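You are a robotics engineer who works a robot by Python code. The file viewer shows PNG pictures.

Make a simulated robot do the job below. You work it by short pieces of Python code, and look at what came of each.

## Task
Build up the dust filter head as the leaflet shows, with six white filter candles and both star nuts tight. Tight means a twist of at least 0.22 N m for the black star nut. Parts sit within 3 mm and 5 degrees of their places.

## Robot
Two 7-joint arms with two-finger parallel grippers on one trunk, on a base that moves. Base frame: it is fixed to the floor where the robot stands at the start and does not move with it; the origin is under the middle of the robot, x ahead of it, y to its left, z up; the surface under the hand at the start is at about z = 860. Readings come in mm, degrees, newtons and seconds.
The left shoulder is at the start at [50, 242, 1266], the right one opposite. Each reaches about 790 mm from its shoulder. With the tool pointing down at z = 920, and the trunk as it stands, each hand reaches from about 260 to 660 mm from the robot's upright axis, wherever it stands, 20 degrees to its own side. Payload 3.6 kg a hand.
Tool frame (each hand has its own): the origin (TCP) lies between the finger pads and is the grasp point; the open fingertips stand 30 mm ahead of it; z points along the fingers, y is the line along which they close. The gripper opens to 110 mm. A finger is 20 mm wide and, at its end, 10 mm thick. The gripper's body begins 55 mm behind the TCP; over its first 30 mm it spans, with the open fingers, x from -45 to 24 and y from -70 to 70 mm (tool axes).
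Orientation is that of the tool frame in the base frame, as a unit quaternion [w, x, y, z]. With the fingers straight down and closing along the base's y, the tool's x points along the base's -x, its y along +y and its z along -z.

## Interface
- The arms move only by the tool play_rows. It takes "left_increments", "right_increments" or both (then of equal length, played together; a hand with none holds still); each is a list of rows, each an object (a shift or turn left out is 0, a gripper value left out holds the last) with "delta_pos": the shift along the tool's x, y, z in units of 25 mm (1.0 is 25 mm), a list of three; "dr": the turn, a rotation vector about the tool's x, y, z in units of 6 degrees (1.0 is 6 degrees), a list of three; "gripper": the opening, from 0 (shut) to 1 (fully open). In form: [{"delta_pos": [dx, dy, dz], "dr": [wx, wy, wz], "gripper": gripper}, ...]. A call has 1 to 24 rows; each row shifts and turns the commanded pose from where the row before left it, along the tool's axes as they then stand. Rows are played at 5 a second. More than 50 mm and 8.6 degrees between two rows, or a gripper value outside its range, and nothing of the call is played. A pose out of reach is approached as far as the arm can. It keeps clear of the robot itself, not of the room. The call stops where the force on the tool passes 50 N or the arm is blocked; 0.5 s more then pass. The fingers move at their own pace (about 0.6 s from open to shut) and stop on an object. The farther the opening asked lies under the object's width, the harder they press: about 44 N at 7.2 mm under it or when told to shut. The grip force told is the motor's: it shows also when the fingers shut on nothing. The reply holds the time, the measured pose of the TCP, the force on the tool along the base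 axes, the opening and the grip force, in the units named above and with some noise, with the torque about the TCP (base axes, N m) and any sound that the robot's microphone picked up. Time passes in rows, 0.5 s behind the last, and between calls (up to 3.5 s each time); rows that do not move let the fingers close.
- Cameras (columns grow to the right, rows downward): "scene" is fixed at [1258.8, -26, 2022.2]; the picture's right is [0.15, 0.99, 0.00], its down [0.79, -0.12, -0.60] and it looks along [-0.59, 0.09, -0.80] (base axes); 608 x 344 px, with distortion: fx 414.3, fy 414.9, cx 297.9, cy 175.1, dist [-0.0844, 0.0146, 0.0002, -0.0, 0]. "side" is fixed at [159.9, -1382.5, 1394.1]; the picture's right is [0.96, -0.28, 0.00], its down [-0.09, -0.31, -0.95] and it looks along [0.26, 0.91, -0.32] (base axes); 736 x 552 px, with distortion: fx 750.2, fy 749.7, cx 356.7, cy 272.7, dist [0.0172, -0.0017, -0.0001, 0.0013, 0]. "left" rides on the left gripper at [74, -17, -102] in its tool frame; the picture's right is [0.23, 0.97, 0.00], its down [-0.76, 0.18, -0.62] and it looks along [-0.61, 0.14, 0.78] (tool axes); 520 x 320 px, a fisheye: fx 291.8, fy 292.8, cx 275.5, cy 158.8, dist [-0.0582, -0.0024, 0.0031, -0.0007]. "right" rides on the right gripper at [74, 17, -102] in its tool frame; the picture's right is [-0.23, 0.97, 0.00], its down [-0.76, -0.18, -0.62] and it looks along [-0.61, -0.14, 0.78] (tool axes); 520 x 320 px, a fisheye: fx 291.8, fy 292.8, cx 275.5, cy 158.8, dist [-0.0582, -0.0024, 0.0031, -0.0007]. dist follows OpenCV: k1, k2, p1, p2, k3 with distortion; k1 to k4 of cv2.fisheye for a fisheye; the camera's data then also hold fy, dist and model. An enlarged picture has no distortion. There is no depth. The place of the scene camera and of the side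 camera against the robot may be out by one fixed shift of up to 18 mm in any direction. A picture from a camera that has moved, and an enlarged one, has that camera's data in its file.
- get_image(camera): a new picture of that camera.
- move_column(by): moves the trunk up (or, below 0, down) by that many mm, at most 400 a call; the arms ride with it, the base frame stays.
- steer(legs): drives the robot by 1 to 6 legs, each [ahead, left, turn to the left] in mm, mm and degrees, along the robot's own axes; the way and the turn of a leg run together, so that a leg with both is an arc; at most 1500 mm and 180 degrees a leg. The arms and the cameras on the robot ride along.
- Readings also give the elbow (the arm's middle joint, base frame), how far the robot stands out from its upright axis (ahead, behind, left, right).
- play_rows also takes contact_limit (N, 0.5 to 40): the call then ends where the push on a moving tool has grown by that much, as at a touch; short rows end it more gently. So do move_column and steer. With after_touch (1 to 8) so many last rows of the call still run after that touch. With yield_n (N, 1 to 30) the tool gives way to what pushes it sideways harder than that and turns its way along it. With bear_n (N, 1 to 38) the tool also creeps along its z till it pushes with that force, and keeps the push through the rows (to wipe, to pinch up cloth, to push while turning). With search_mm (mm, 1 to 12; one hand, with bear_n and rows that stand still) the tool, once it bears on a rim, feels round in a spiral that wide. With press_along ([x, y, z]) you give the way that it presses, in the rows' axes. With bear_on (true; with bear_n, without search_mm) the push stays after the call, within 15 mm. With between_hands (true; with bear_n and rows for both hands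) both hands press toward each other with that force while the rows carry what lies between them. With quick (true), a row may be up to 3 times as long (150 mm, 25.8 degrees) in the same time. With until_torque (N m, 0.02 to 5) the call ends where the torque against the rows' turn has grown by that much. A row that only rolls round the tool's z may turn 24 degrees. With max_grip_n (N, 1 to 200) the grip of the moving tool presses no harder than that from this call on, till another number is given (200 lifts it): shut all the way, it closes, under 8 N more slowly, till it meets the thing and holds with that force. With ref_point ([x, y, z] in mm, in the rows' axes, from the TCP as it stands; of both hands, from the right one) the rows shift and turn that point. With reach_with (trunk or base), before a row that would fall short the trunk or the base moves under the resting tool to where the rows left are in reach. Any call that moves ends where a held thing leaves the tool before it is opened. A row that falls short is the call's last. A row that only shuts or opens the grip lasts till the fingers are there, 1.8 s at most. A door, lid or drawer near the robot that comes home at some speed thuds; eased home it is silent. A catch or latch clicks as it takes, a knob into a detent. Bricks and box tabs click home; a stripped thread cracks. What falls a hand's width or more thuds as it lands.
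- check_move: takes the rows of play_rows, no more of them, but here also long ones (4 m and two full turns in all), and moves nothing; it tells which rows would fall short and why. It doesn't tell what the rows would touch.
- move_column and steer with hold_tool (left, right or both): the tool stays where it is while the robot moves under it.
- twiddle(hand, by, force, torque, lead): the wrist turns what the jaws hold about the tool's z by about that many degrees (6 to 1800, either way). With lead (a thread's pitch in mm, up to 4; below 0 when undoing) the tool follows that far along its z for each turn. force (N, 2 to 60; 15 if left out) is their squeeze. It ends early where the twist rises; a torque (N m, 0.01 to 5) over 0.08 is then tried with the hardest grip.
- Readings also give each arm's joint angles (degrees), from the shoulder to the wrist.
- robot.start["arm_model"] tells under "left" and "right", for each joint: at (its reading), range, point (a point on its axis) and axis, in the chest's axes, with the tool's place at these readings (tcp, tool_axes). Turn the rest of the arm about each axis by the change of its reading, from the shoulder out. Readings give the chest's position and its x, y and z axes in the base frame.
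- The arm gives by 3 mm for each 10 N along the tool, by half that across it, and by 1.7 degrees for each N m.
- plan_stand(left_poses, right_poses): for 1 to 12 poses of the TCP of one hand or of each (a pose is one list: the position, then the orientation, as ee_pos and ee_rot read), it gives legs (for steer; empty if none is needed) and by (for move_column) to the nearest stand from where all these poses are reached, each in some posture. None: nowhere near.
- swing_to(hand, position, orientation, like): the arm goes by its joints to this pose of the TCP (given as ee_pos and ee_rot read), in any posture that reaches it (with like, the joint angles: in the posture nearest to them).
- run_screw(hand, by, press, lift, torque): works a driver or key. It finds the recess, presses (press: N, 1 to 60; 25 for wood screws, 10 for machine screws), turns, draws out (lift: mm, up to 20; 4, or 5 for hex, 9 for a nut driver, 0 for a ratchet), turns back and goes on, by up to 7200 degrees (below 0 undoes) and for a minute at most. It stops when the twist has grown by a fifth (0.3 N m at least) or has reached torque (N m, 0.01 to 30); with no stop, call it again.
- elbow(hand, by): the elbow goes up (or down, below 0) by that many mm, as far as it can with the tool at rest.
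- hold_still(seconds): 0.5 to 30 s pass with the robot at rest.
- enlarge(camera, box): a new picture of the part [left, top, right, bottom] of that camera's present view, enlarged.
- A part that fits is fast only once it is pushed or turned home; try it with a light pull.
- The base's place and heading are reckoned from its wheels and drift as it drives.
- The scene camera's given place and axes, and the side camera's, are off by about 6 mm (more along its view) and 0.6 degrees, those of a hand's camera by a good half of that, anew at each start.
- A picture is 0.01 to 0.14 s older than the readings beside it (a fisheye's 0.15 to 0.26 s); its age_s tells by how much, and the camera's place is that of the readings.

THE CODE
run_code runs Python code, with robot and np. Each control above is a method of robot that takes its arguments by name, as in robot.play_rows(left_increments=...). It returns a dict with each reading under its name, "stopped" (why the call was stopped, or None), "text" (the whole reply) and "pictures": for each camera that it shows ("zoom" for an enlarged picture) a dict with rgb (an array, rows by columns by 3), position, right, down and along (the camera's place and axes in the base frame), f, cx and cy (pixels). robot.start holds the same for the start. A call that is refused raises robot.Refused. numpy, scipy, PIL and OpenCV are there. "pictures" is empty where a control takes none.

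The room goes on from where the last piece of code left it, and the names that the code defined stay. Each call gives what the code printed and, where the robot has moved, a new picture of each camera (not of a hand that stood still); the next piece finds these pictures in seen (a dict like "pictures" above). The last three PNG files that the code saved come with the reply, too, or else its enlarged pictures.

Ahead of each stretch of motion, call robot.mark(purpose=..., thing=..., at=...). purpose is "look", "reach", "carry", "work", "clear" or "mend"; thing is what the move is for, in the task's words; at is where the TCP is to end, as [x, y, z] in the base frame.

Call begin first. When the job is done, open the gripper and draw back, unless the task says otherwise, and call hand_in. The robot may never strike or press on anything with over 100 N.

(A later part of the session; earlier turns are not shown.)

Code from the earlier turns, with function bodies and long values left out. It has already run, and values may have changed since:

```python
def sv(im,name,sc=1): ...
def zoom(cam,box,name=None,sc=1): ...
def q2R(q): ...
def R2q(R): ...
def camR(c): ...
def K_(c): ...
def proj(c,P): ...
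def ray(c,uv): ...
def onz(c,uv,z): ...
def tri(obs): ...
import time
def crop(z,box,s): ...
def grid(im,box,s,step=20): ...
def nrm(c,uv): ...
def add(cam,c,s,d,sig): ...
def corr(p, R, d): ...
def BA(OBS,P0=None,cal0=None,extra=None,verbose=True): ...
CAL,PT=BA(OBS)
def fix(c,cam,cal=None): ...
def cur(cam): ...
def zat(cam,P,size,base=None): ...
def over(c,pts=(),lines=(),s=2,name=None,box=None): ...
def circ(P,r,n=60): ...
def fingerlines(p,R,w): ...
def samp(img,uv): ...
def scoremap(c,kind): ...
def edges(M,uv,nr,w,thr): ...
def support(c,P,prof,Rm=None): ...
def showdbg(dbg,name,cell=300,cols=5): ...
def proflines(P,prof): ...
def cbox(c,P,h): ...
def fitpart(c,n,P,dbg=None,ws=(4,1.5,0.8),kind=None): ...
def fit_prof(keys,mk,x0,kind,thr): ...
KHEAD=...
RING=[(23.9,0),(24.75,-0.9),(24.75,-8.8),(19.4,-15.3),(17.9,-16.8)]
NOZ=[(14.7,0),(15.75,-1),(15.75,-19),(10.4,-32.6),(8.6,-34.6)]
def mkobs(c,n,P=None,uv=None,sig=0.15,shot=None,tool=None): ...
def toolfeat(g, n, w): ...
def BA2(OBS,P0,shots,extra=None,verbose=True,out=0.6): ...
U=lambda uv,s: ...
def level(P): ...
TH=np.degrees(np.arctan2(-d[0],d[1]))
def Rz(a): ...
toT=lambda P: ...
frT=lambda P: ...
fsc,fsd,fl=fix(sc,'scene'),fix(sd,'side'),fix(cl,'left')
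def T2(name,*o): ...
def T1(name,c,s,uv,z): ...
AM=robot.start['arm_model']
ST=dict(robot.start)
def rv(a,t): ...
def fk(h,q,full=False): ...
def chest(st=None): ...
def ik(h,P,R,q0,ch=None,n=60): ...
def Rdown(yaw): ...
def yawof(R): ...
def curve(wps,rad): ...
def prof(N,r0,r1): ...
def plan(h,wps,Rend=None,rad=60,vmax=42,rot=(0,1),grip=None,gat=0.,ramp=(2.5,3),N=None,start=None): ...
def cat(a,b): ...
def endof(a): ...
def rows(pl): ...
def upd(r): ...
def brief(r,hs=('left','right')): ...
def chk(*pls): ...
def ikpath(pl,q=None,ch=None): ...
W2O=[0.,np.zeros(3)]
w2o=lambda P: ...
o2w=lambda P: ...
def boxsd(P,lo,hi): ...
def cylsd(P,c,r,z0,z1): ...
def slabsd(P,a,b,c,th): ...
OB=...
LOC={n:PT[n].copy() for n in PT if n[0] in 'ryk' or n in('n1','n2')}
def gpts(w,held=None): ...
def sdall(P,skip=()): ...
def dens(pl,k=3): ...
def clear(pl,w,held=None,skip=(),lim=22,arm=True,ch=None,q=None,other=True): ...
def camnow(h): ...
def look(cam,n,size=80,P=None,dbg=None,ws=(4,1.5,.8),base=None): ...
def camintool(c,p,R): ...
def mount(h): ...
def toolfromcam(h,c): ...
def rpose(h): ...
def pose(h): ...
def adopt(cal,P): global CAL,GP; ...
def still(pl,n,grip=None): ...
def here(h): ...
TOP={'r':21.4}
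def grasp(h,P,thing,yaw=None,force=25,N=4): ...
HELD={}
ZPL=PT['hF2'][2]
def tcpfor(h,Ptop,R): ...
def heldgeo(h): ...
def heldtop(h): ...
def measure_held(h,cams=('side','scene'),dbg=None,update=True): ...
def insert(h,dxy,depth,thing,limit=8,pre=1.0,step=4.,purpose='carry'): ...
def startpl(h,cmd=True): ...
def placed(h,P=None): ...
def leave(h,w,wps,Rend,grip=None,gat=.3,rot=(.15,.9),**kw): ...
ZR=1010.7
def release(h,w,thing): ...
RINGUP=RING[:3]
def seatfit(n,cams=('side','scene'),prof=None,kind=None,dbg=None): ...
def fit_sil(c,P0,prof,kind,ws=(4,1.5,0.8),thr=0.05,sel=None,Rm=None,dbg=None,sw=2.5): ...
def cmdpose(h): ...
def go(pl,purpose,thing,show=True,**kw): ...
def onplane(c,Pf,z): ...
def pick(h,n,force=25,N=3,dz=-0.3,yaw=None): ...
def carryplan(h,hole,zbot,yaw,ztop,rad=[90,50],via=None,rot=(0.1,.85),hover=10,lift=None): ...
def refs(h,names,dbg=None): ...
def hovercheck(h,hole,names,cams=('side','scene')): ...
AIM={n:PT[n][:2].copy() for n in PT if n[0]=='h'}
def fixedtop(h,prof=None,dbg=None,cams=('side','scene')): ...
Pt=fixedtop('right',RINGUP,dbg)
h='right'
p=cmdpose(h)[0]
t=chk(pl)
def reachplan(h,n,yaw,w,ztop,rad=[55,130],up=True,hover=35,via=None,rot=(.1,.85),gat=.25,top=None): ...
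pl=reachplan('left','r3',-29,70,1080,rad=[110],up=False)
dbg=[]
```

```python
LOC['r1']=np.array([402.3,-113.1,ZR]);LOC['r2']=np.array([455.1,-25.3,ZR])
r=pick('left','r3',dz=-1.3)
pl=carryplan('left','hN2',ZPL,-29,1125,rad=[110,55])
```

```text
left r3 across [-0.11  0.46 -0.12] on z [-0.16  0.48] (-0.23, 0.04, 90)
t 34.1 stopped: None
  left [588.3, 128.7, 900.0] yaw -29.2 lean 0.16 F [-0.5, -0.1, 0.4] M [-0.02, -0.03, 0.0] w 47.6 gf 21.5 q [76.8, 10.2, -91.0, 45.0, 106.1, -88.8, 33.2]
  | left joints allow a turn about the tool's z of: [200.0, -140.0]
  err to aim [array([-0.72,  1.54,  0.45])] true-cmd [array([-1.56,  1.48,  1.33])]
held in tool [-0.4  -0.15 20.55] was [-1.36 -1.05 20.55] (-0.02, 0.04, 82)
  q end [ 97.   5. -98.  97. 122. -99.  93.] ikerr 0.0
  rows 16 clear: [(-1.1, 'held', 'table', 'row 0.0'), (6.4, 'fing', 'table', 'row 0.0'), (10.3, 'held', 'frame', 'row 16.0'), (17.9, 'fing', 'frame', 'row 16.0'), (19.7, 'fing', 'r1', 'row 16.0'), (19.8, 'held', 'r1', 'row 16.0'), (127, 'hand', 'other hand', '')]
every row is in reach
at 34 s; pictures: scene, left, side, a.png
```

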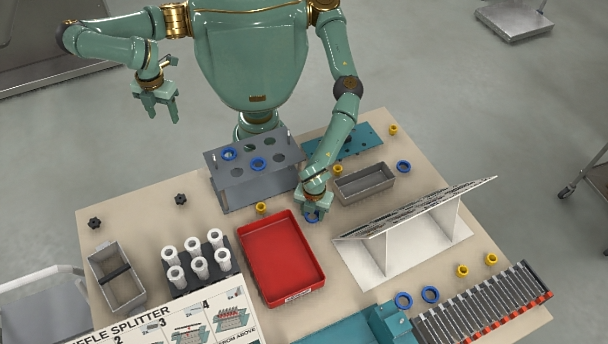

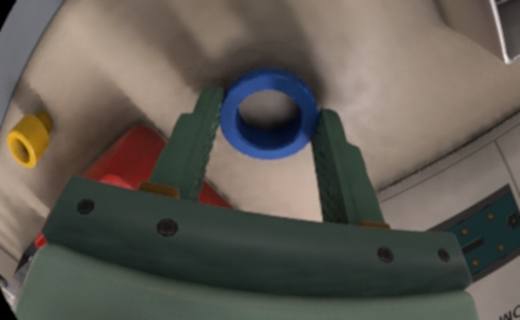

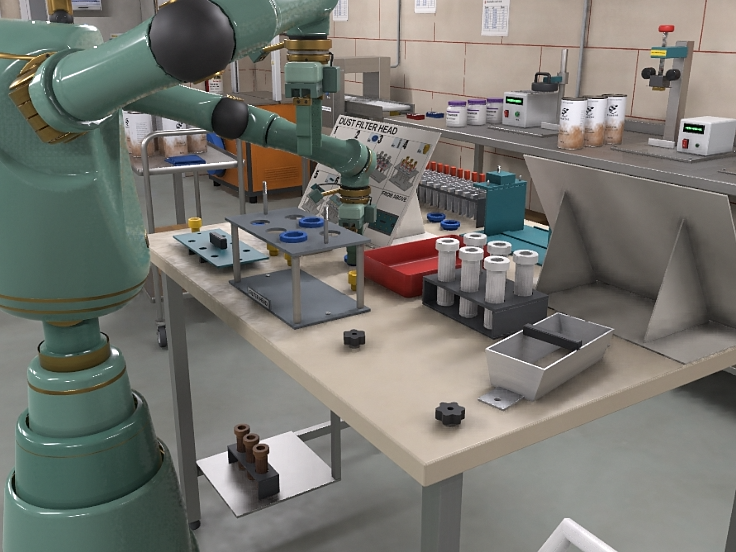

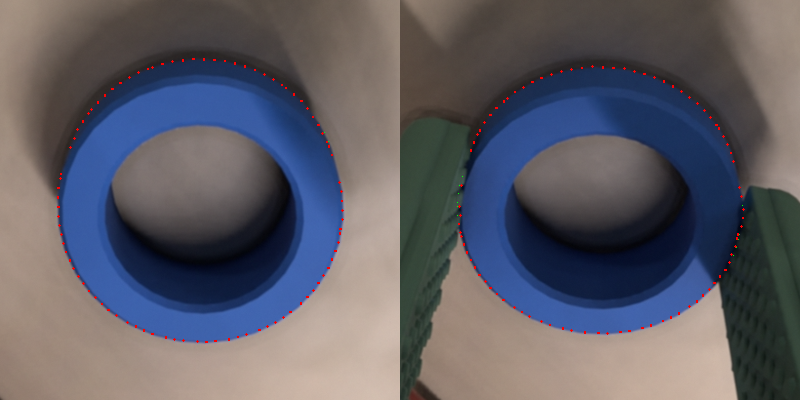

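```python
r=go(still(pl,2),'carry','blue ring')
def hover2(h,hole,names=()):
    dbg=[];measure_held(h,cams=(),dbg=dbg);Pt=fixedtop(h,dbg=dbg);d=refs(h,names,dbg) if names else None;showdbg(dbg,'a.png',350,4)
    if d is not None: print('hand camera says move',(w2o(np.r_[AIM[hole],0])-heldtop(h)+d)[:2])
    if Pt is not None:
        e=(np.r_[AIM[hole],Pt[2]]-Pt)@Rz(W2O[0]).T;print('fixed cameras say move',e[:2],'top z',Pt[2]);return e[:2],Pt[2]
e,zt=hover2('left','hN2',['r1','r2','hN3','hF3'])
```

```text
t 37.7 stopped: None
  left [381.3, -47.9, 1053.8] yaw -28.7 lean 0.32 F [0.3, 0.7, 0.2] M [0.01, 0.01, -0.01] w 47.6 gf 21.8 q [99.5, 4.6, -99.2, 97.3, 123.0, -96.4, 92.5]
  | left joints allow a turn about the tool's z of: [300.0, -120.0]
  err to aim [array([-1.  , -1.9 ,  3.01])] true-cmd [array([-1.  , -1.9 ,  3.01])]
held in tool [-0.67 -0.22 20.55] was [-0.4  -0.15 20.55] (-0.04, 0.05, 80)
   side across [0.   0.12 0.48] (0.06, 0.07, 83)
   scene across [-0.08  0.3   0.06] (0.29, 0.09, 57)
   top by fixed cameras [ 381.52  -48.42 1032.  ] minus hand [0.1  0.33 0.37] [0.1, 0.1]
   r1 seen at [-0.76  0.55] (0.02, 0.04, 61)
   r2 seen at [-0.48 -0.21] (-0.0, 0.03, 36)
   hN3 seen at [-0.1  -0.33] (-0.1, 0.09, 65)
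   hF3 seen at [-0.66 -0.59] (0.04, 0.1, 83)
hand camera says move [0.23 1.81]
fixed cameras say move [0.8  1.82] top z 1031.9956651012858
at 38 s; pictures: scene, left, side, a.png
```

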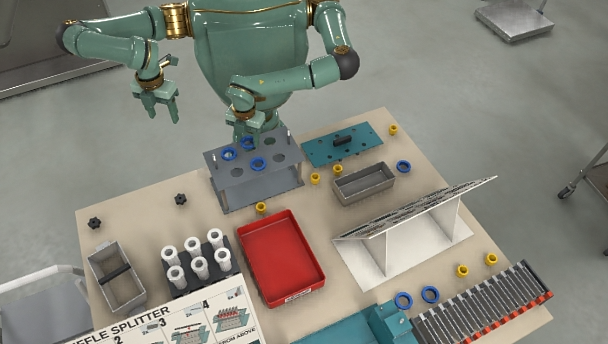

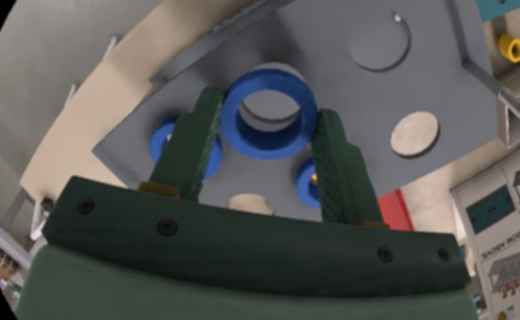

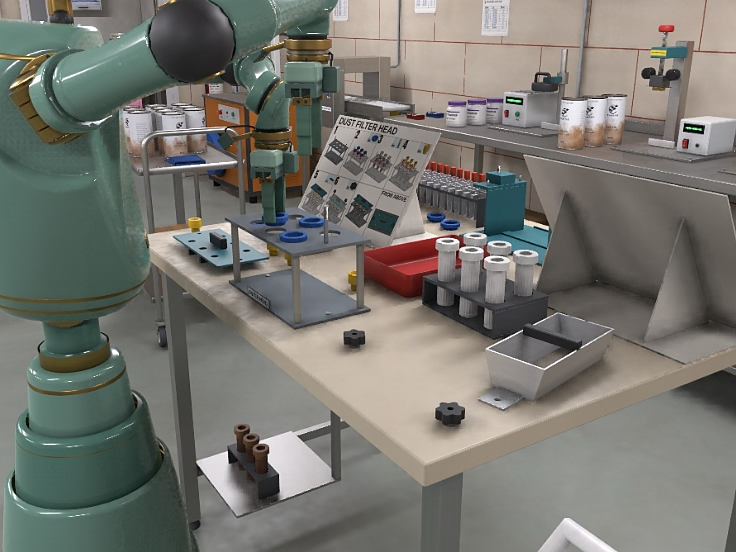

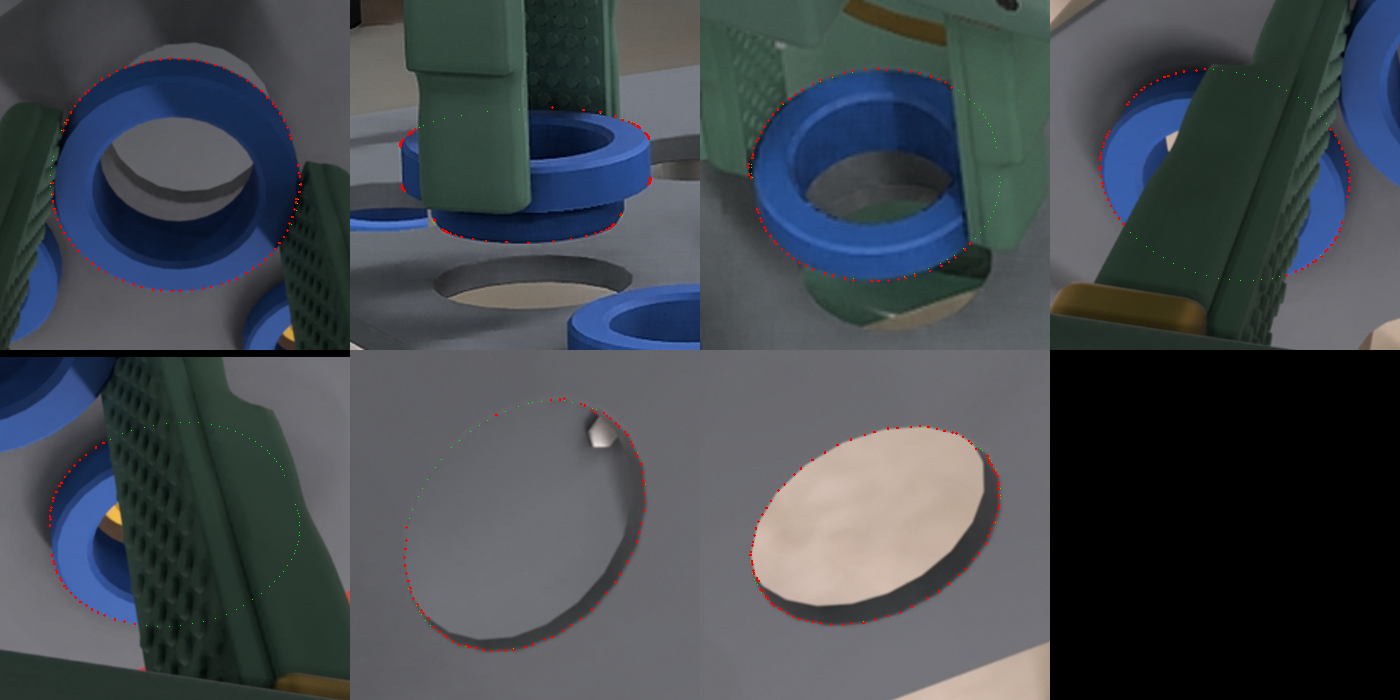

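```python
r=insert('left',(0.6,1.7),zt-ZR+4,'blue ring',pre=4,step=4,limit=6)
dbg=[];Pt=fixedtop('left',RINGUP,dbg);print(Pt-PT['hN2']);showdbg(dbg,'a.png',450)
```

```text
t 39.8 stopped: stopped in row 7 (left hand): the force on the tool changed by as much as was asked; the commanded pose now lies on the row's line, as far along as the tool got
  left [382.3, -44.6, 1033.0] yaw -28.6 lean 0.36 F [0.0, -0.3, 1.3] M [0.01, -0.02, -0.01] w 47.6 gf 21.2 q [97.1, 4.8, -100.6, 97.3, 119.2, -94.8, 92.1]
  | left joints allow a turn about the tool's z of: [290.0, -120.0] / stopped in row 7 (left hand): the force on the tool changed by as much as was asked; the commanded pose now lies on the row's line, as far along as the tool got
  err to aim [array([1.16, 0.1 , 4.51])] true-cmd [array([0., 0., 0.])]
   side across [-0.88  0.2   0.18] (0.06, 0.05, 68)
   scene across [-0.48  0.7   0.4 ] (0.2, 0.08, 60)
   top by fixed cameras [ 382.59  -46.27 1010.89] minus hand [-0.79  0.69  0.04] [0.0, 0.0]
[0.27 0.33 9.26]
at 40 s; pictures: scene, left, side, a.png
```

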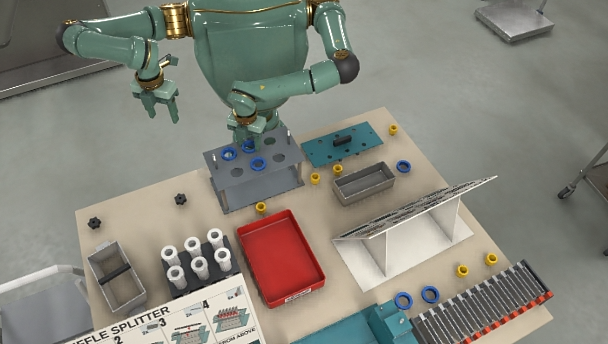

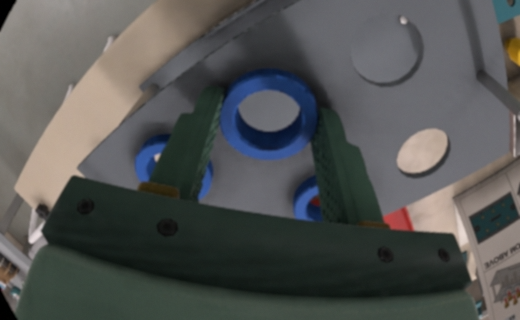

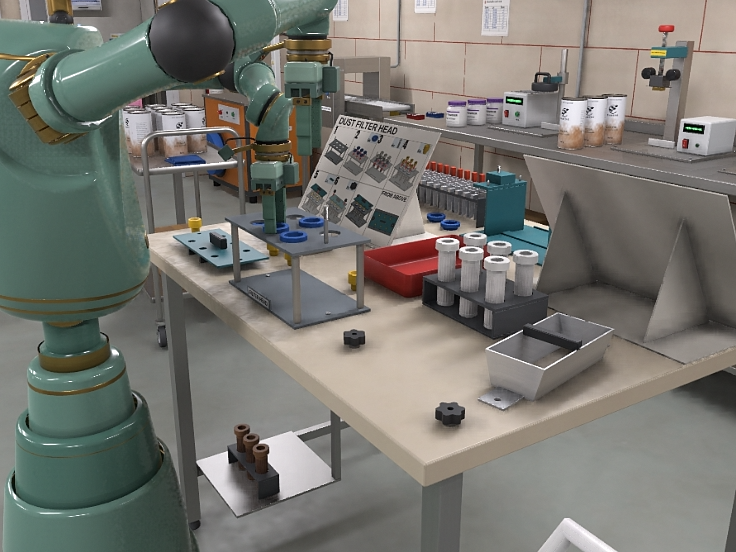

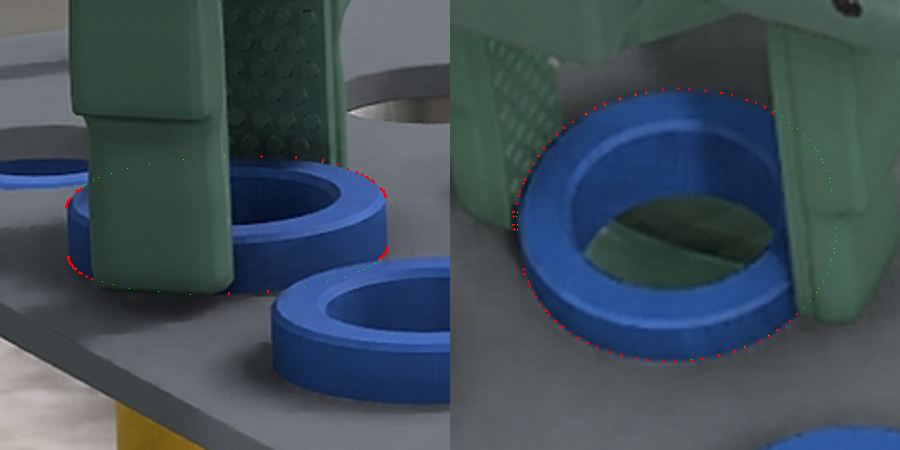

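```python
placed('left',np.r_[Pt[:2],ZR]);release('left',62,'blue ring')
pl=reachplan('left','r4',-20,70,1135,rad=[55,130])
```

```text
q end [ 82.  72. -99.  88. 109. -80.  20.] ikerr 0.0
  rows 22 clear: [(0.0, 'fing', 'frame', 'row 0.0'), (10.0, 'fing', 'r3', 'row 0.0'), (14.1, 'fing', 'r1', 'row 0.0'), (19.0, 'fing', 'r2', 'row 0.0'), (129, 'hand', 'other hand', '')]
  q end [  78.   69. -100.   84.  107.  -74.   17.] ikerr 0.0
  rows 1 clear: []
every row is in reach
at 40 s; pictures: scene, left, side
```

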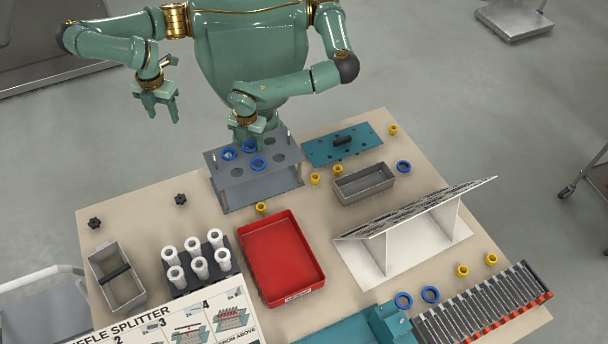

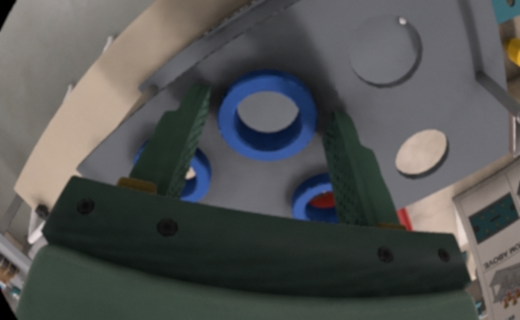

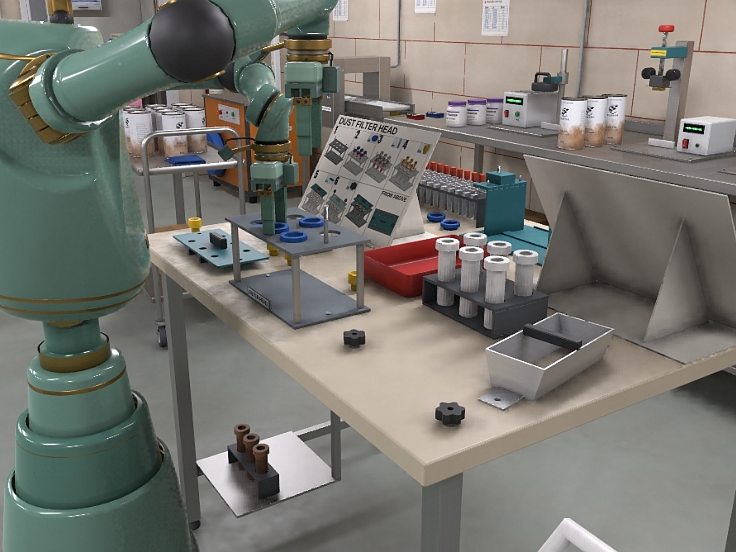

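```python
r=go(pl,'reach','blue ring');assert not r['stopped']
r=pick('left','r4',dz=-0.8)
pl=carryplan('left','hN3',ZPL,-15,1150,rad=[130,70])
```

```text
t 45.2 stopped: None
  left [436.7, 481.5, 935.9] yaw -20.1 lean 0.26 F [-0.1, 0.3, -0.4] M [-0.01, 0.04, -0.01] w 69.6 gf 0.0 q [78.9, 71.2, -96.0, 86.3, 109.4, -81.6, 19.3]
  | left joints allow a turn about the tool's z of: [190.0, -150.0]
  err to aim [array([ 2.37,  2.52, -0.18])] true-cmd [array([ 2.37,  2.52, -0.18])]
left r4 across [0.95 1.44 0.29] on z [1.08 1.41] (-0.07, 0.03, 90)
t 47.7 stopped: None
  left [434.4, 479.6, 900.6] yaw -20.0 lean 0.16 F [-1.4, -0.3, 0.9] M [-0.02, 0.06, -0.03] w 49.0 gf 26.7 q [74.4, 69.0, -96.3, 83.5, 106.3, -75.5, 17.1]
  | left joints allow a turn about the tool's z of: [190.0, -150.0]
  err to aim [array([-0.  , -1.15,  0.1 ])] true-cmd [array([ 2.37,  1.38, -0.09])]
held in tool [-0.09 -0.19 20.7 ] was [ 0.45  1.04 20.7 ] (-0.19, 0.04, 90)
  q end [ 98.  17. -99. 112. 120. -98. 109.] ikerr 0.0
  rows 21 clear: [(0.3, 'held', 'table', 'row 0.0'), (8.0, 'fing', 'table', 'row 0.0'), (10.3, 'held', 'frame', 'row 21.0'), (14.3, 'fing', 'r3', 'row 21.0'), (18.0, 'fing', 'frame', 'row 21.0'), (18.4, 'fing', 'sL', 'row 19.0'), (19.8, 'held', 'r3', 'row 21.0'), (192, 'hand', 'other hand', '')]
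every row is in reach
at 48 s; pictures: scene, left, side, a.png
```

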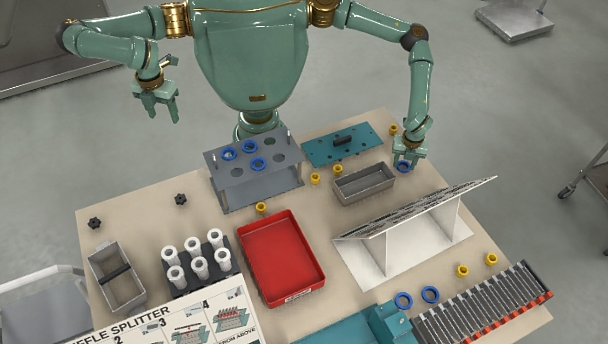

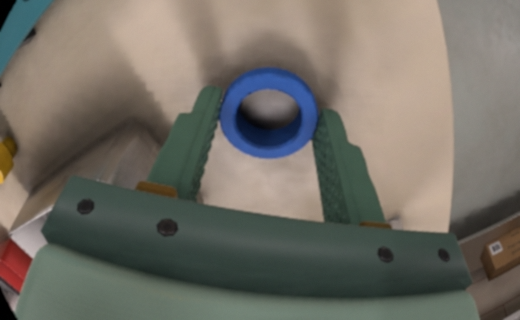

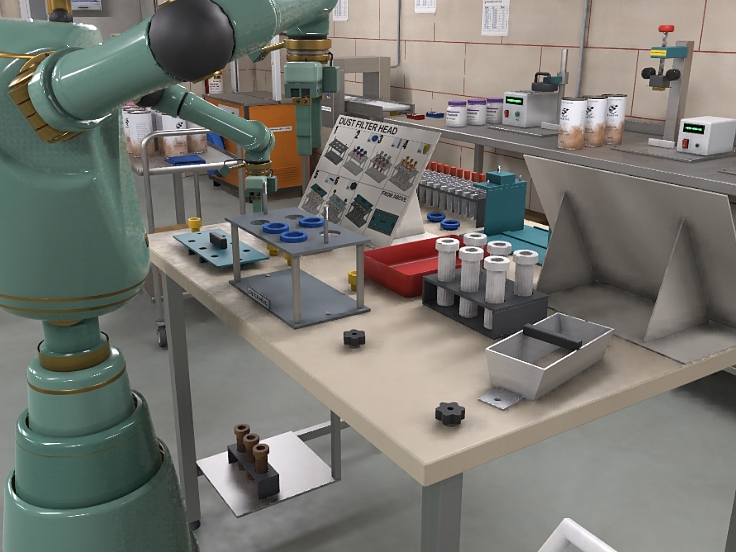

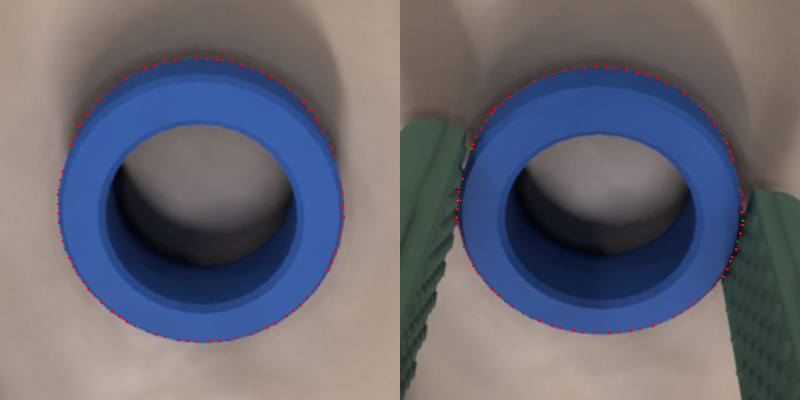

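```python
r=go(still(pl,2),'carry','blue ring')
e,zt=hover2('left','hN3',['r3','r2','hF3'])
```

```text
t 52.4 stopped: None
  left [363.5, 20.0, 1048.7] yaw -15.3 lean 0.11 F [1.4, 0.5, 0.9] M [-0.01, 0.0, 0.01] w 49.0 gf 26.1 q [100.5, 17.0, -101.4, 112.1, 119.8, -94.5, 107.5]
  | left joints allow a turn about the tool's z of: [310.0, -120.0]
  err to aim [array([ 0.64,  0.31, -2.02])] true-cmd [array([ 0.64,  0.31, -2.02])]
held in tool [-0.29 -0.22 20.7 ] was [-0.09 -0.19 20.7 ] (-0.14, 0.05, 86)
   side across [-0.43  0.08  0.07] (0.05, 0.03, 86)
   scene across [-0.19 -0.29  0.16] (0.29, 0.11, 72)
   top by fixed cameras [ 363.49   20.5  1026.68] minus hand [-0.4  -0.25  0.08] [0.1, 0.1]
   r3 seen at [0.18 1.43] (0.0, 0.03, 49)
   r2 out of view [215.18 217.41]
   hF3 seen at [-0.2   0.28] (0.02, 0.08, 69)
hand camera says move [-0.87  0.62]
fixed cameras say move [-0.45  0.02] top z 1026.6823635063597
at 52 s; pictures: scene, left, side, a.png
```

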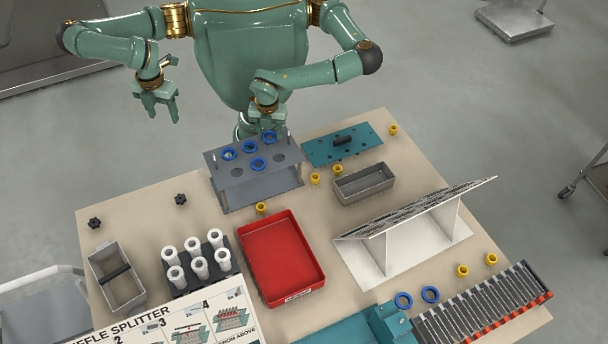

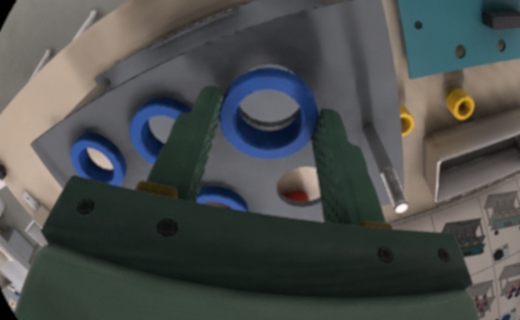

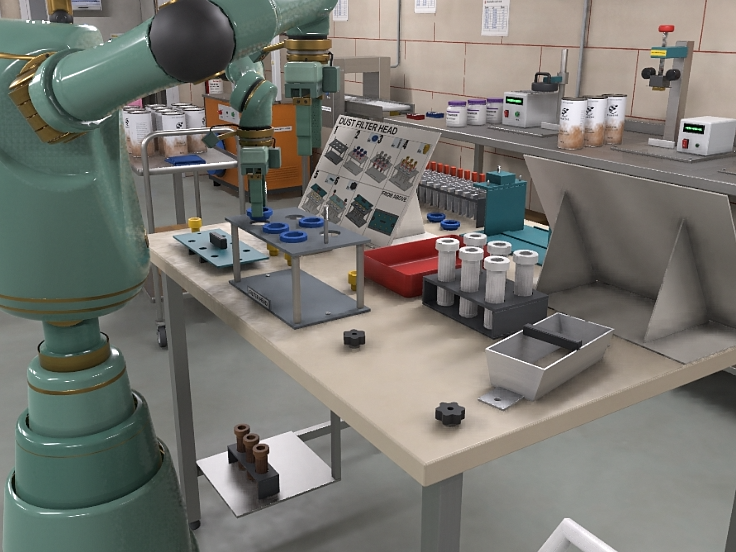

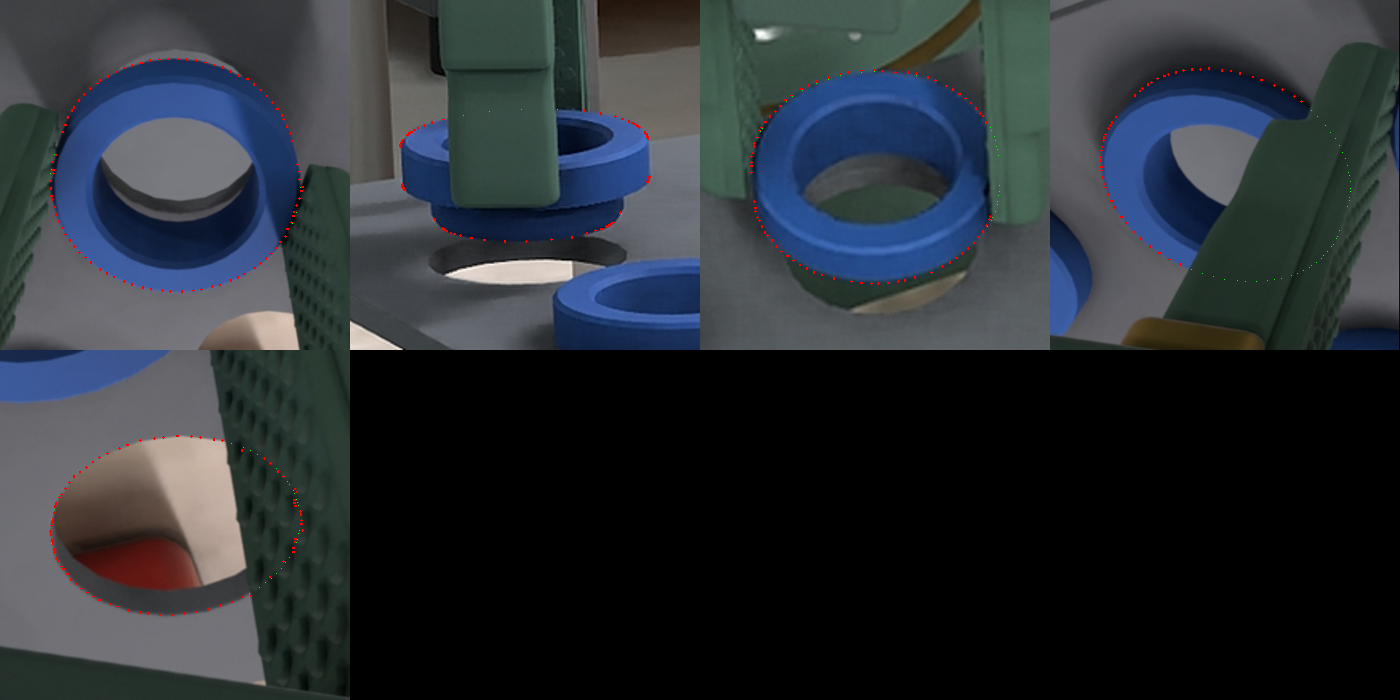

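```python
r=insert('left',(-0.5,0.1),zt-ZR+4,'blue ring',pre=4,step=4,limit=6)
dbg=[];Pt=fixedtop('left',RINGUP,dbg);print(Pt-PT['hN3']);showdbg(dbg,'a.png',450)
```

```text
t 53.9 stopped: stopped in row 5 (left hand): the force on the tool changed by as much as was asked; the commanded pose now lies on the row's line, as far along as the tool got
  left [364.1, 22.5, 1040.5] yaw -14.9 lean 0.16 F [-1.1, -0.4, 0.4] M [-0.01, 0.03, -0.02] w 49.0 gf 25.6 q [99.4, 17.0, -102.1, 112.0, 118.1, -93.7, 107.6]
  | left joints allow a turn about the tool's z of: [310.0, -120.0] / stopped in row 5 (left hand): the force on the tool changed by as much as was asked; the commanded pose now lies on the row's line, as far along as the tool got
  err to aim [array([-0.3 ,  0.3 , 10.82])] true-cmd [array([0., 0., 0.])]
   side across [ 0.59 -0.05  0.15] (0.07, 0.06, 77)
   scene across [ 0.37  0.24 -0.32] (0.29, 0.13, 76)
   top by fixed cameras [ 363.79   21.4  1017.49] minus hand [0.66 0.23 0.05] [0.0, 0.0]
[ 0.75  0.88 15.86]
at 54 s; pictures: scene, left, side, a.png
```

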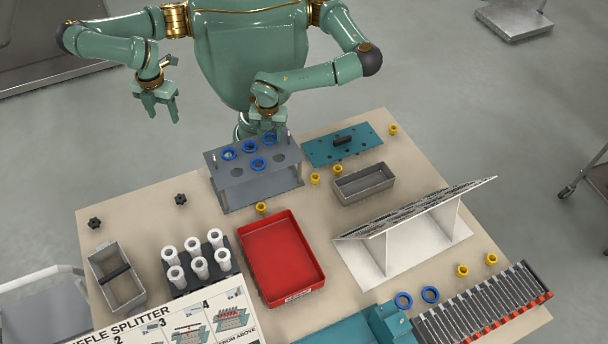

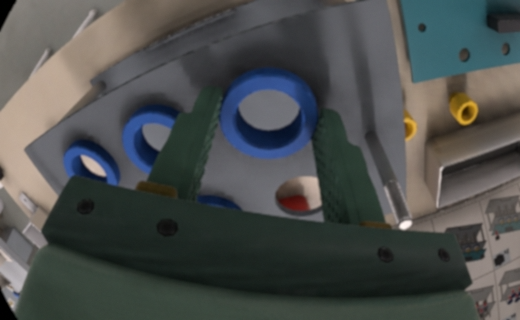

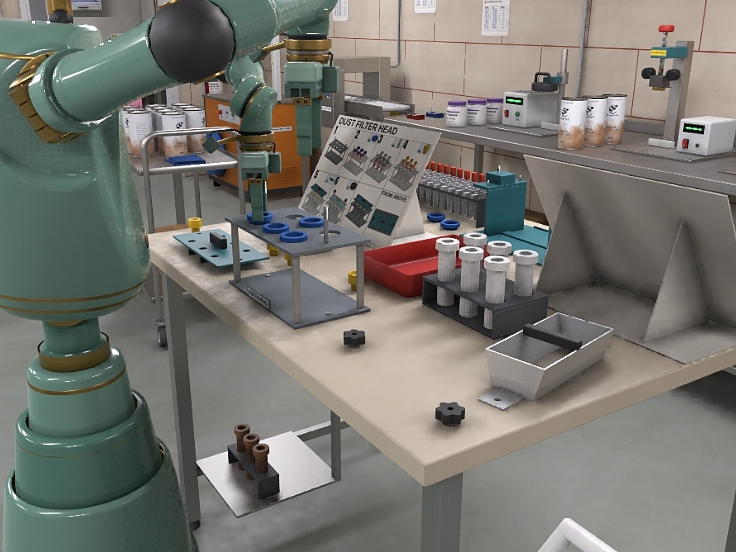

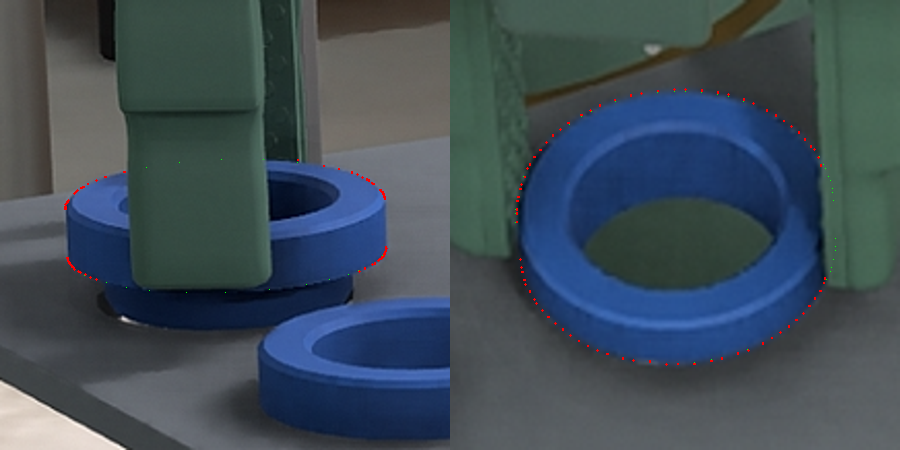

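```python
r=insert('left',(-1.0,-1.1),10.5,'blue ring',pre=0.8,step=3.3,limit=8)
dbg=[];Pt=fixedtop('left',RINGUP,dbg);print(Pt-PT['hN3']);showdbg(dbg,'a.png',450)
```

```text
t 55.4 stopped: stopped in row 4 (left hand): the force on the tool changed by as much as was asked; the commanded pose now lies on the row's line, as far along as the tool got
  left [363.9, 21.6, 1032.4] yaw -15.1 lean 0.34 F [-0.1, -0.1, 2.2] M [0.03, -0.04, -0.01] w 49.0 gf 25.9 q [98.7, 16.7, -102.6, 111.4, 117.5, -93.3, 107.2]
  | left joints allow a turn about the tool's z of: [310.0, -110.0] / stopped in row 4 (left hand): the force on the tool changed by as much as was asked; the commanded pose now lies on the row's line, as far along as the tool got
  err to aim [array([2.23, 0.59, 4.01])] true-cmd [array([0., 0., 0.])]
   side across [-0.81  0.07 -0.2 ] (0.09, 0.03, 75)
   scene across [-0.37  0.    0.33] (0.22, 0.09, 77)
   top by fixed cameras [ 363.41   20.67 1010.76] minus hand [-0.82  0.03 -0.19] [0.0, 0.0]
[0.37 0.15 9.13]
at 55 s; pictures: scene, left, side, a.png
```

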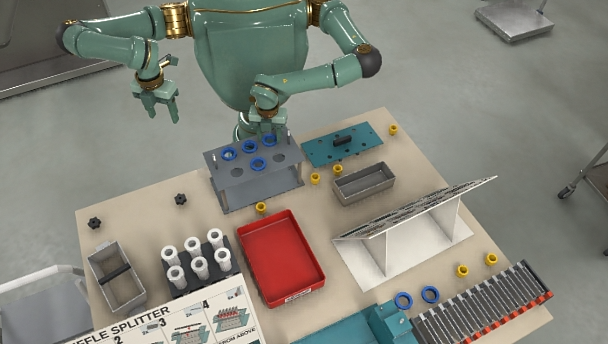

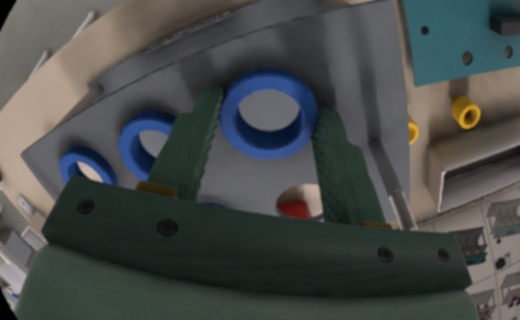

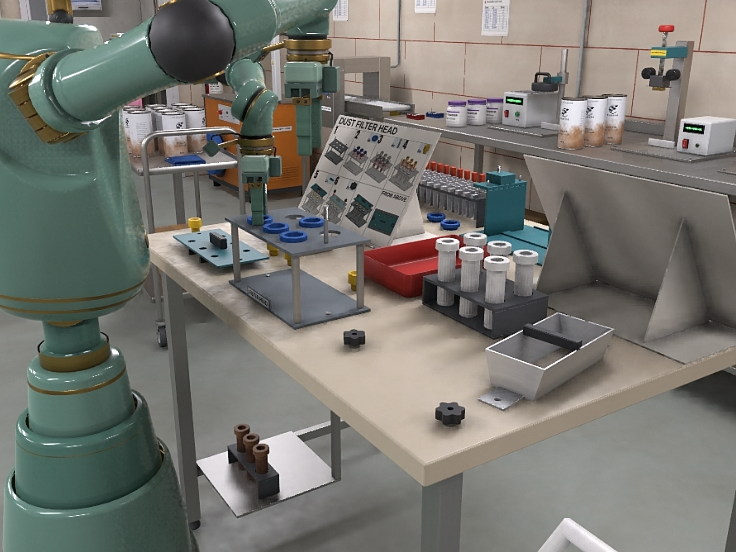

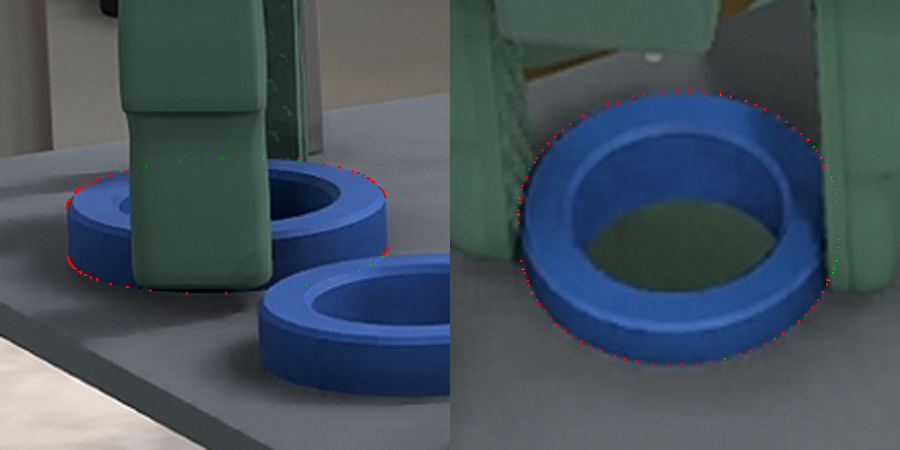

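```python
placed('left',np.r_[Pt[:2],ZR]);h='left'
p=cmdpose(h)[0]
pl=leave(h,60,[p+[0,0,140],[400,200,1215]],Rdown(-25),rad=[70],grip=None,rot=(.35,.95))
clear(pl,60);t=chk(pl);print(t);assert 'every row' in t
r=go(pl,'clear','blue ring')
for n in('r3','r4'):
    P=seatfit(n)
    if P is not None and np.linalg.norm(P-LOC[n])<1: LOC[n][:2]=P[:2]
T1('bench front',fsd,1,(560,152),900);T1('bench front2',fsd,1,(730,186),900);T1('bench end',fsd,1,(400,118),900)
print(ST['stands out'],ST['chest position'],ST['robot x, y, heading'],ST['left_elbow'],ST['right_elbow'])
```

```text
q end [ 119.   47.  -94.  114.  151. -119.   82.] ikerr 0.0
  rows 11 clear: [(0.3, 'fing', 'frame', 'row 0.0'), (4.6, 'fing', 'r4', 'row 0.0'), (7.4, 'fing', 'r3', 'row 0.0'), (12.4, 'fing', 'sL', 'row 0.0'), (18.6, 'body', 'sL', 'row 0.0'), (186, 'hand', 'other hand', '')]
every row is in reach
t 58.3 stopped: None
  left [400.6, 200.5, 1217.7] yaw -25.1 lean 0.32 F [0.1, -0.5, -0.2] M [-0.03, -0.01, 0.03] w 60.0 gf 0.0 q [119.6, 47.4, -94.3, 113.3, 151.4, -118.6, 81.5]
  | left joints allow a turn about the tool's z of: [280.0, -130.0]
  err to aim [array([-0.2 , -0.05,  0.57])] true-cmd [array([-0.2 , -0.05,  0.57])]
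   side [-0.22  0.06  0.08] (0.09, 0.03, 70)
   scene [-0.17  0.33  0.14] (0.22, 0.05, 90)
r3 at [ 382.39  -45.95 1010.74] off [-0.2   0.32  0.04] [0.0, 0.0]
   side [0.05 0.   0.03] (0.1, 0.03, 79)
   scene [-0.01  0.03  0.01] (0.24, 0.06, 90)
r4 at [ 363.45   20.69 1010.74] off [0.04 0.02 0.04] [0.0, 0.0]
bench front [1880.81  573.43  900.  ]
bench front2 [1853.14 -115.31  900.  ]
bench end [1962.23 1707.24  900.  ]
[457.0, 270.0, 515.0, 559.0] [29.3, -0.3, 1271.4] [-2.7, 2.5, 0.1] [262.4, 452.7, 1362.7] [219.9, -492.5, 1353.6]
at 58 s; pictures: scene, left, side, 317_zoom.png, 318_zoom.png, 319_zoom.png
```

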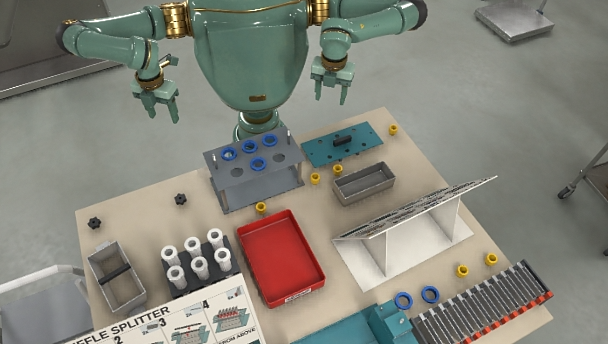

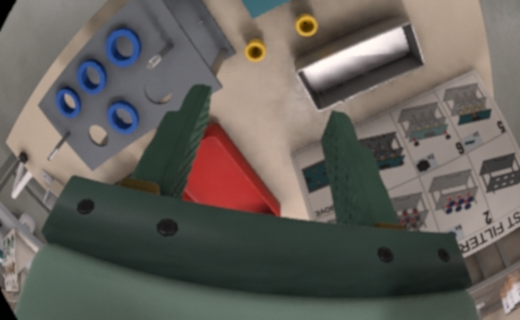

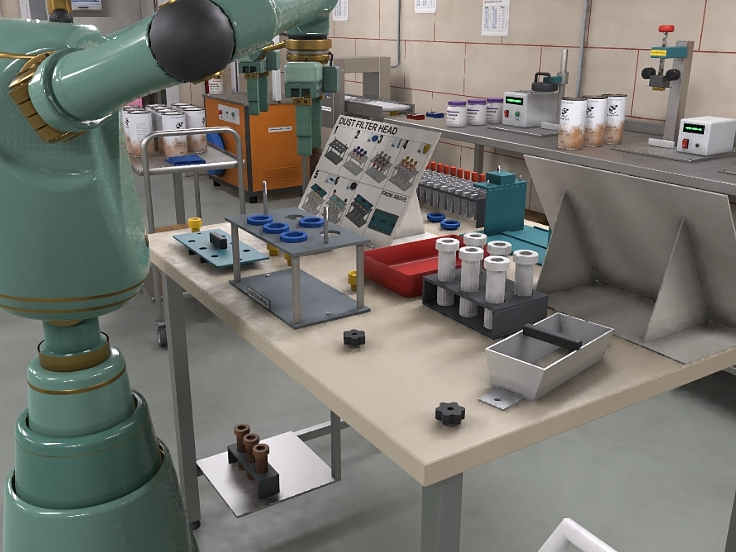

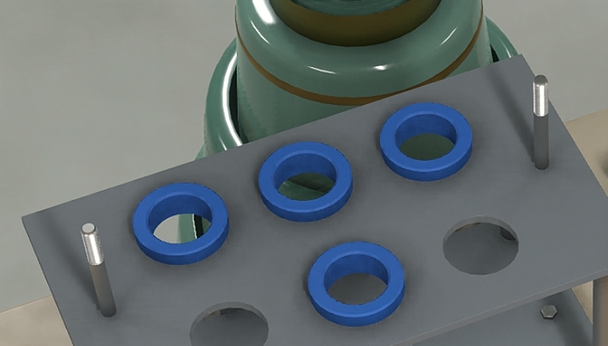

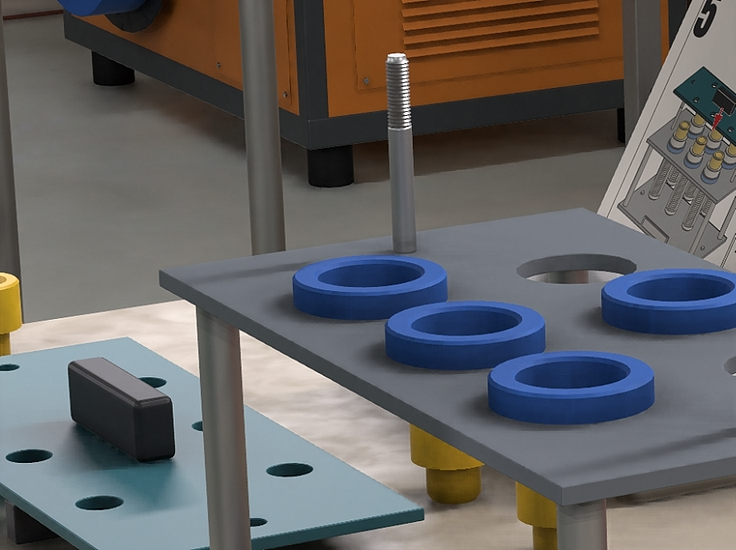

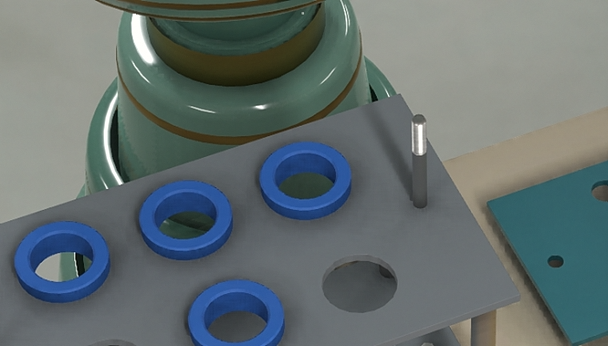

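```python
CH0=(np.array([29.5,-0.3,1271.]),chest()[1].copy())
def chestat(N,T,psi,dz=0):
    R=Rz(psi+TH);return frT([N,T,0])+R@CH0[0]+[0,0,dz],R@CH0[1]
def simreach(h,n,base,yawt,q0=None,top=None,ztop=1170,dz=0,keys=('leaf','tower','tower2','bhandles','leaf2')):
    ch=chestat(*base,dz);q0=q0 or ST[h+'_joint angles'];p,R=fk(h,q0);p=ch[0]+ch[1]@p;R=ch[1]@R
    T=LOC[n]+[0,0,top or TOP[n[0]]]
    pl=plan(h,[[T[0],T[1],ztop],T],Rdown(yawt+TH),rad=[70],rot=(0,.7),start=(p,R),vmax=70)
    o=ikpath(pl,q0,ch);A=np.concatenate([np.concatenate([np.linspace(x[2][1],x[2][3],8),np.linspace(x[2][3],x[2][5],10)]) for x in o]);Q=toT(A)
    d=min({'b':boxsd,'c':cylsd,'s':slabsd}[OB[k][0]](Q,*OB[k][1:]).min() for k in keys)-50
    rg=np.array(AM[h]['range']);Qs=np.array([x[0] for x in o]);m=np.minimum(Qs-rg[:,0],rg[:,1]-Qs).min(0)
    return round(max(x[1] for x in o),1),round(d),o[-1][0].round(0),round(m.min()),int(m.argmin())+1
t=time.time()
for h,n,yawt,bases in[('right','r5',-95,[(N,720,ps) for N in(1050,1150,1250) for ps in(-85,-70,-55)]),('right','r6',-155,[(N,720,ps) for N in(1050,1150,1250) for ps in(-95,-85,-70)]),
   ('left','r6',-160,[(N,720,ps) for N in(750,900,1050) for ps in(-90,-105,-120)]),('left','r5',-110,[(N,720,ps) for N in(750,900,1050) for ps in(-105,-120,-135)])]:
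    for b in bases: print(h,n,b,simreach(h,n,b,yawt))
print(time.time()-t)
```

```text
right r5 (1050, 720, -85) (np.float64(34.6), 28, array([  82.,   -1., -121.,   18.,  -86.,   79., -169.]), 0, 7)
right r5 (1050, 720, -70) (np.float64(0.0), -13, array([  80.,   33.,  -99.,   55., -114.,   81., -155.]), 10, 7)
right r5 (1050, 720, -55) (np.float64(0.0), -8, array([  82.,   60., -106.,   77., -111.,   74., -142.]), 11, 7)
right r5 (1150, 720, -85) (np.float64(37.2), 46, array([  82.,    9., -117.,   21.,  -90.,   80., -172.]), 0, 7)
right r5 (1150, 720, -70) (np.float64(0.0), 3, array([  80.,   46., -100.,   61., -111.,   79., -162.]), 2, 7)
right r5 (1150, 720, -55) (np.float64(0.0), 14, array([  88.,   71., -117.,   79., -104.,   68., -151.]), 0, 7)
right r5 (1250, 720, -85) (np.float64(66.2), 55, array([  82.,   20., -115.,   23.,  -90.,   79., -172.]), 0, 7)
right r5 (1250, 720, -70) (np.float64(22.8), 46, array([  91.,   51., -126.,   58.,  -87.,   66., -172.]), 0, 7)
right r5 (1250, 720, -55) (np.float64(60.4), 47, array([ 109.,   76., -147.,   74.,  -87.,   58., -166.]), 0, 3)
right r6 (1050, 720, -95) (np.float64(0.0), -2, array([  78.,   -6.,  -97.,   33., -121.,   87., -105.]), 17, 2)
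right r6 (1050, 720, -85) (np.float64(0.0), -23, array([  78.,   16.,  -95.,   59., -124.,   87.,  -90.]), 30, 4)
right r6 (1050, 720, -70) (np.float64(0.0), -26, array([  77.,   42.,  -96.,   82., -126.,   84.,  -76.]), 30, 4)
right r6 (1150, 720, -95) (np.float64(0.0), 4, array([  78.,   11.,  -96.,   48., -121.,   86., -106.]), 30, 4)
right r6 (1150, 720, -85) (np.float64(0.0), -11, array([  78.,   30.,  -96.,   68., -123.,   85.,  -95.]), 30, 4)
right r6 (1150, 720, -70) (np.float64(0.0), -7, array([  78.,   56., -100.,   88., -121.,   79.,  -83.]), 30, 4)
right r6 (1250, 720, -95) (np.float64(0.0), 33, array([  79.,   22.,  -96.,   51., -119.,   85., -115.]), 30, 4)
right r6 (1250, 720, -85) (np.float64(0.0), 15, array([  78.,   42.,  -97.,   69., -119.,   82., -105.]), 30, 4)
right r6 (1250, 720, -70) (np.float64(0.0), 23, array([  83.,   67., -107.,   87., -114.,   72.,  -93.]), 30, 4)
left r6 (750, 720, -90) (np.float64(0.0), 85, array([ 69.,  27., -76.,  61.,  98., -97.,  -8.]), 13, 5)
left r6 (750, 720, -105) (np.float64(0.0), 86, array([ 67.,  54., -81.,  83., 101., -88.,   1.]), 13, 5)
left r6 (750, 720, -120) (np.float64(0.0), 85, array([  81.,   78., -107.,   97.,  102.,  -70.,    1.]), 13, 5)
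left r6 (900, 720, -90) (np.float64(0.0), 85, array([ 72.,   6., -81.,  48.,  98., -95.,   1.]), 13, 5)
left r6 (900, 720, -105) (np.float64(0.0), 85, array([ 69.,  33., -82.,  75.,  99., -95.,  16.]), 13, 5)
left r6 (900, 720, -120) (np.float64(0.0), 85, array([ 70.,  58., -89.,  94., 100., -84.,  22.]), 13, 5)
left r6 (1050, 720, -90) (np.float64(39.0), 106, array([ 74., -23., -68.,   8.,  80., -86.,  -9.]), 0, 2)
left r6 (1050, 720, -105) (np.float64(0.0), 85, array([ 74.,   6., -85.,  48., 100., -93.,  16.]), 13, 5)
left r6 (1050, 720, -120) (np.float64(0.0), 85, array([ 72.,  33., -86.,  75., 101., -92.,  31.]), 13, 5)
left r5 (750, 720, -105) (np.float64(0.0), 51, array([ 75.,  38., -89.,  52., 109., -85.,  35.]), 13, 5)
left r5 (750, 720, -120) (np.float64(0.0), 51, array([  78.,   66., -101.,   74.,  111.,  -74.,   39.]), 13, 5)
left r5 (750, 720, -135) (np.float64(0.0), 51, array([ 115.,   89., -145.,   85.,  111.,  -64.,   37.]), 2, 3)
left r5 (900, 720, -105) (np.float64(0.0), 51, array([ 78.,  16., -92.,  37., 111., -86.,  42.]), 13, 5)
left r5 (900, 720, -120) (np.float64(0.0), 51, array([ 77.,  47., -95.,  68., 109., -82.,  56.]), 13, 5)
left r5 (900, 720, -135) (np.float64(0.0), 51, array([  84.,   72., -111.,   85.,  108.,  -70.,   58.]), 13, 5)
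left r5 (1050, 720, -105) (np.float64(36.3), 78, array([ 75.,  -8., -74.,  15.,  90., -87.,  43.]), 13, 5)
left r5 (1050, 720, -120) (np.float64(0.0), 51, array([ 79.,  19., -95.,  40., 113., -85.,  56.]), 13, 5)
left r5 (1050, 720, -135) (np.float64(0.0), 51, array([ 79.,  49., -99.,  69., 110., -79.,  68.]), 13, 5)
2.140493631362915
at 58 s; pictures: none, as the robot has not moved
```

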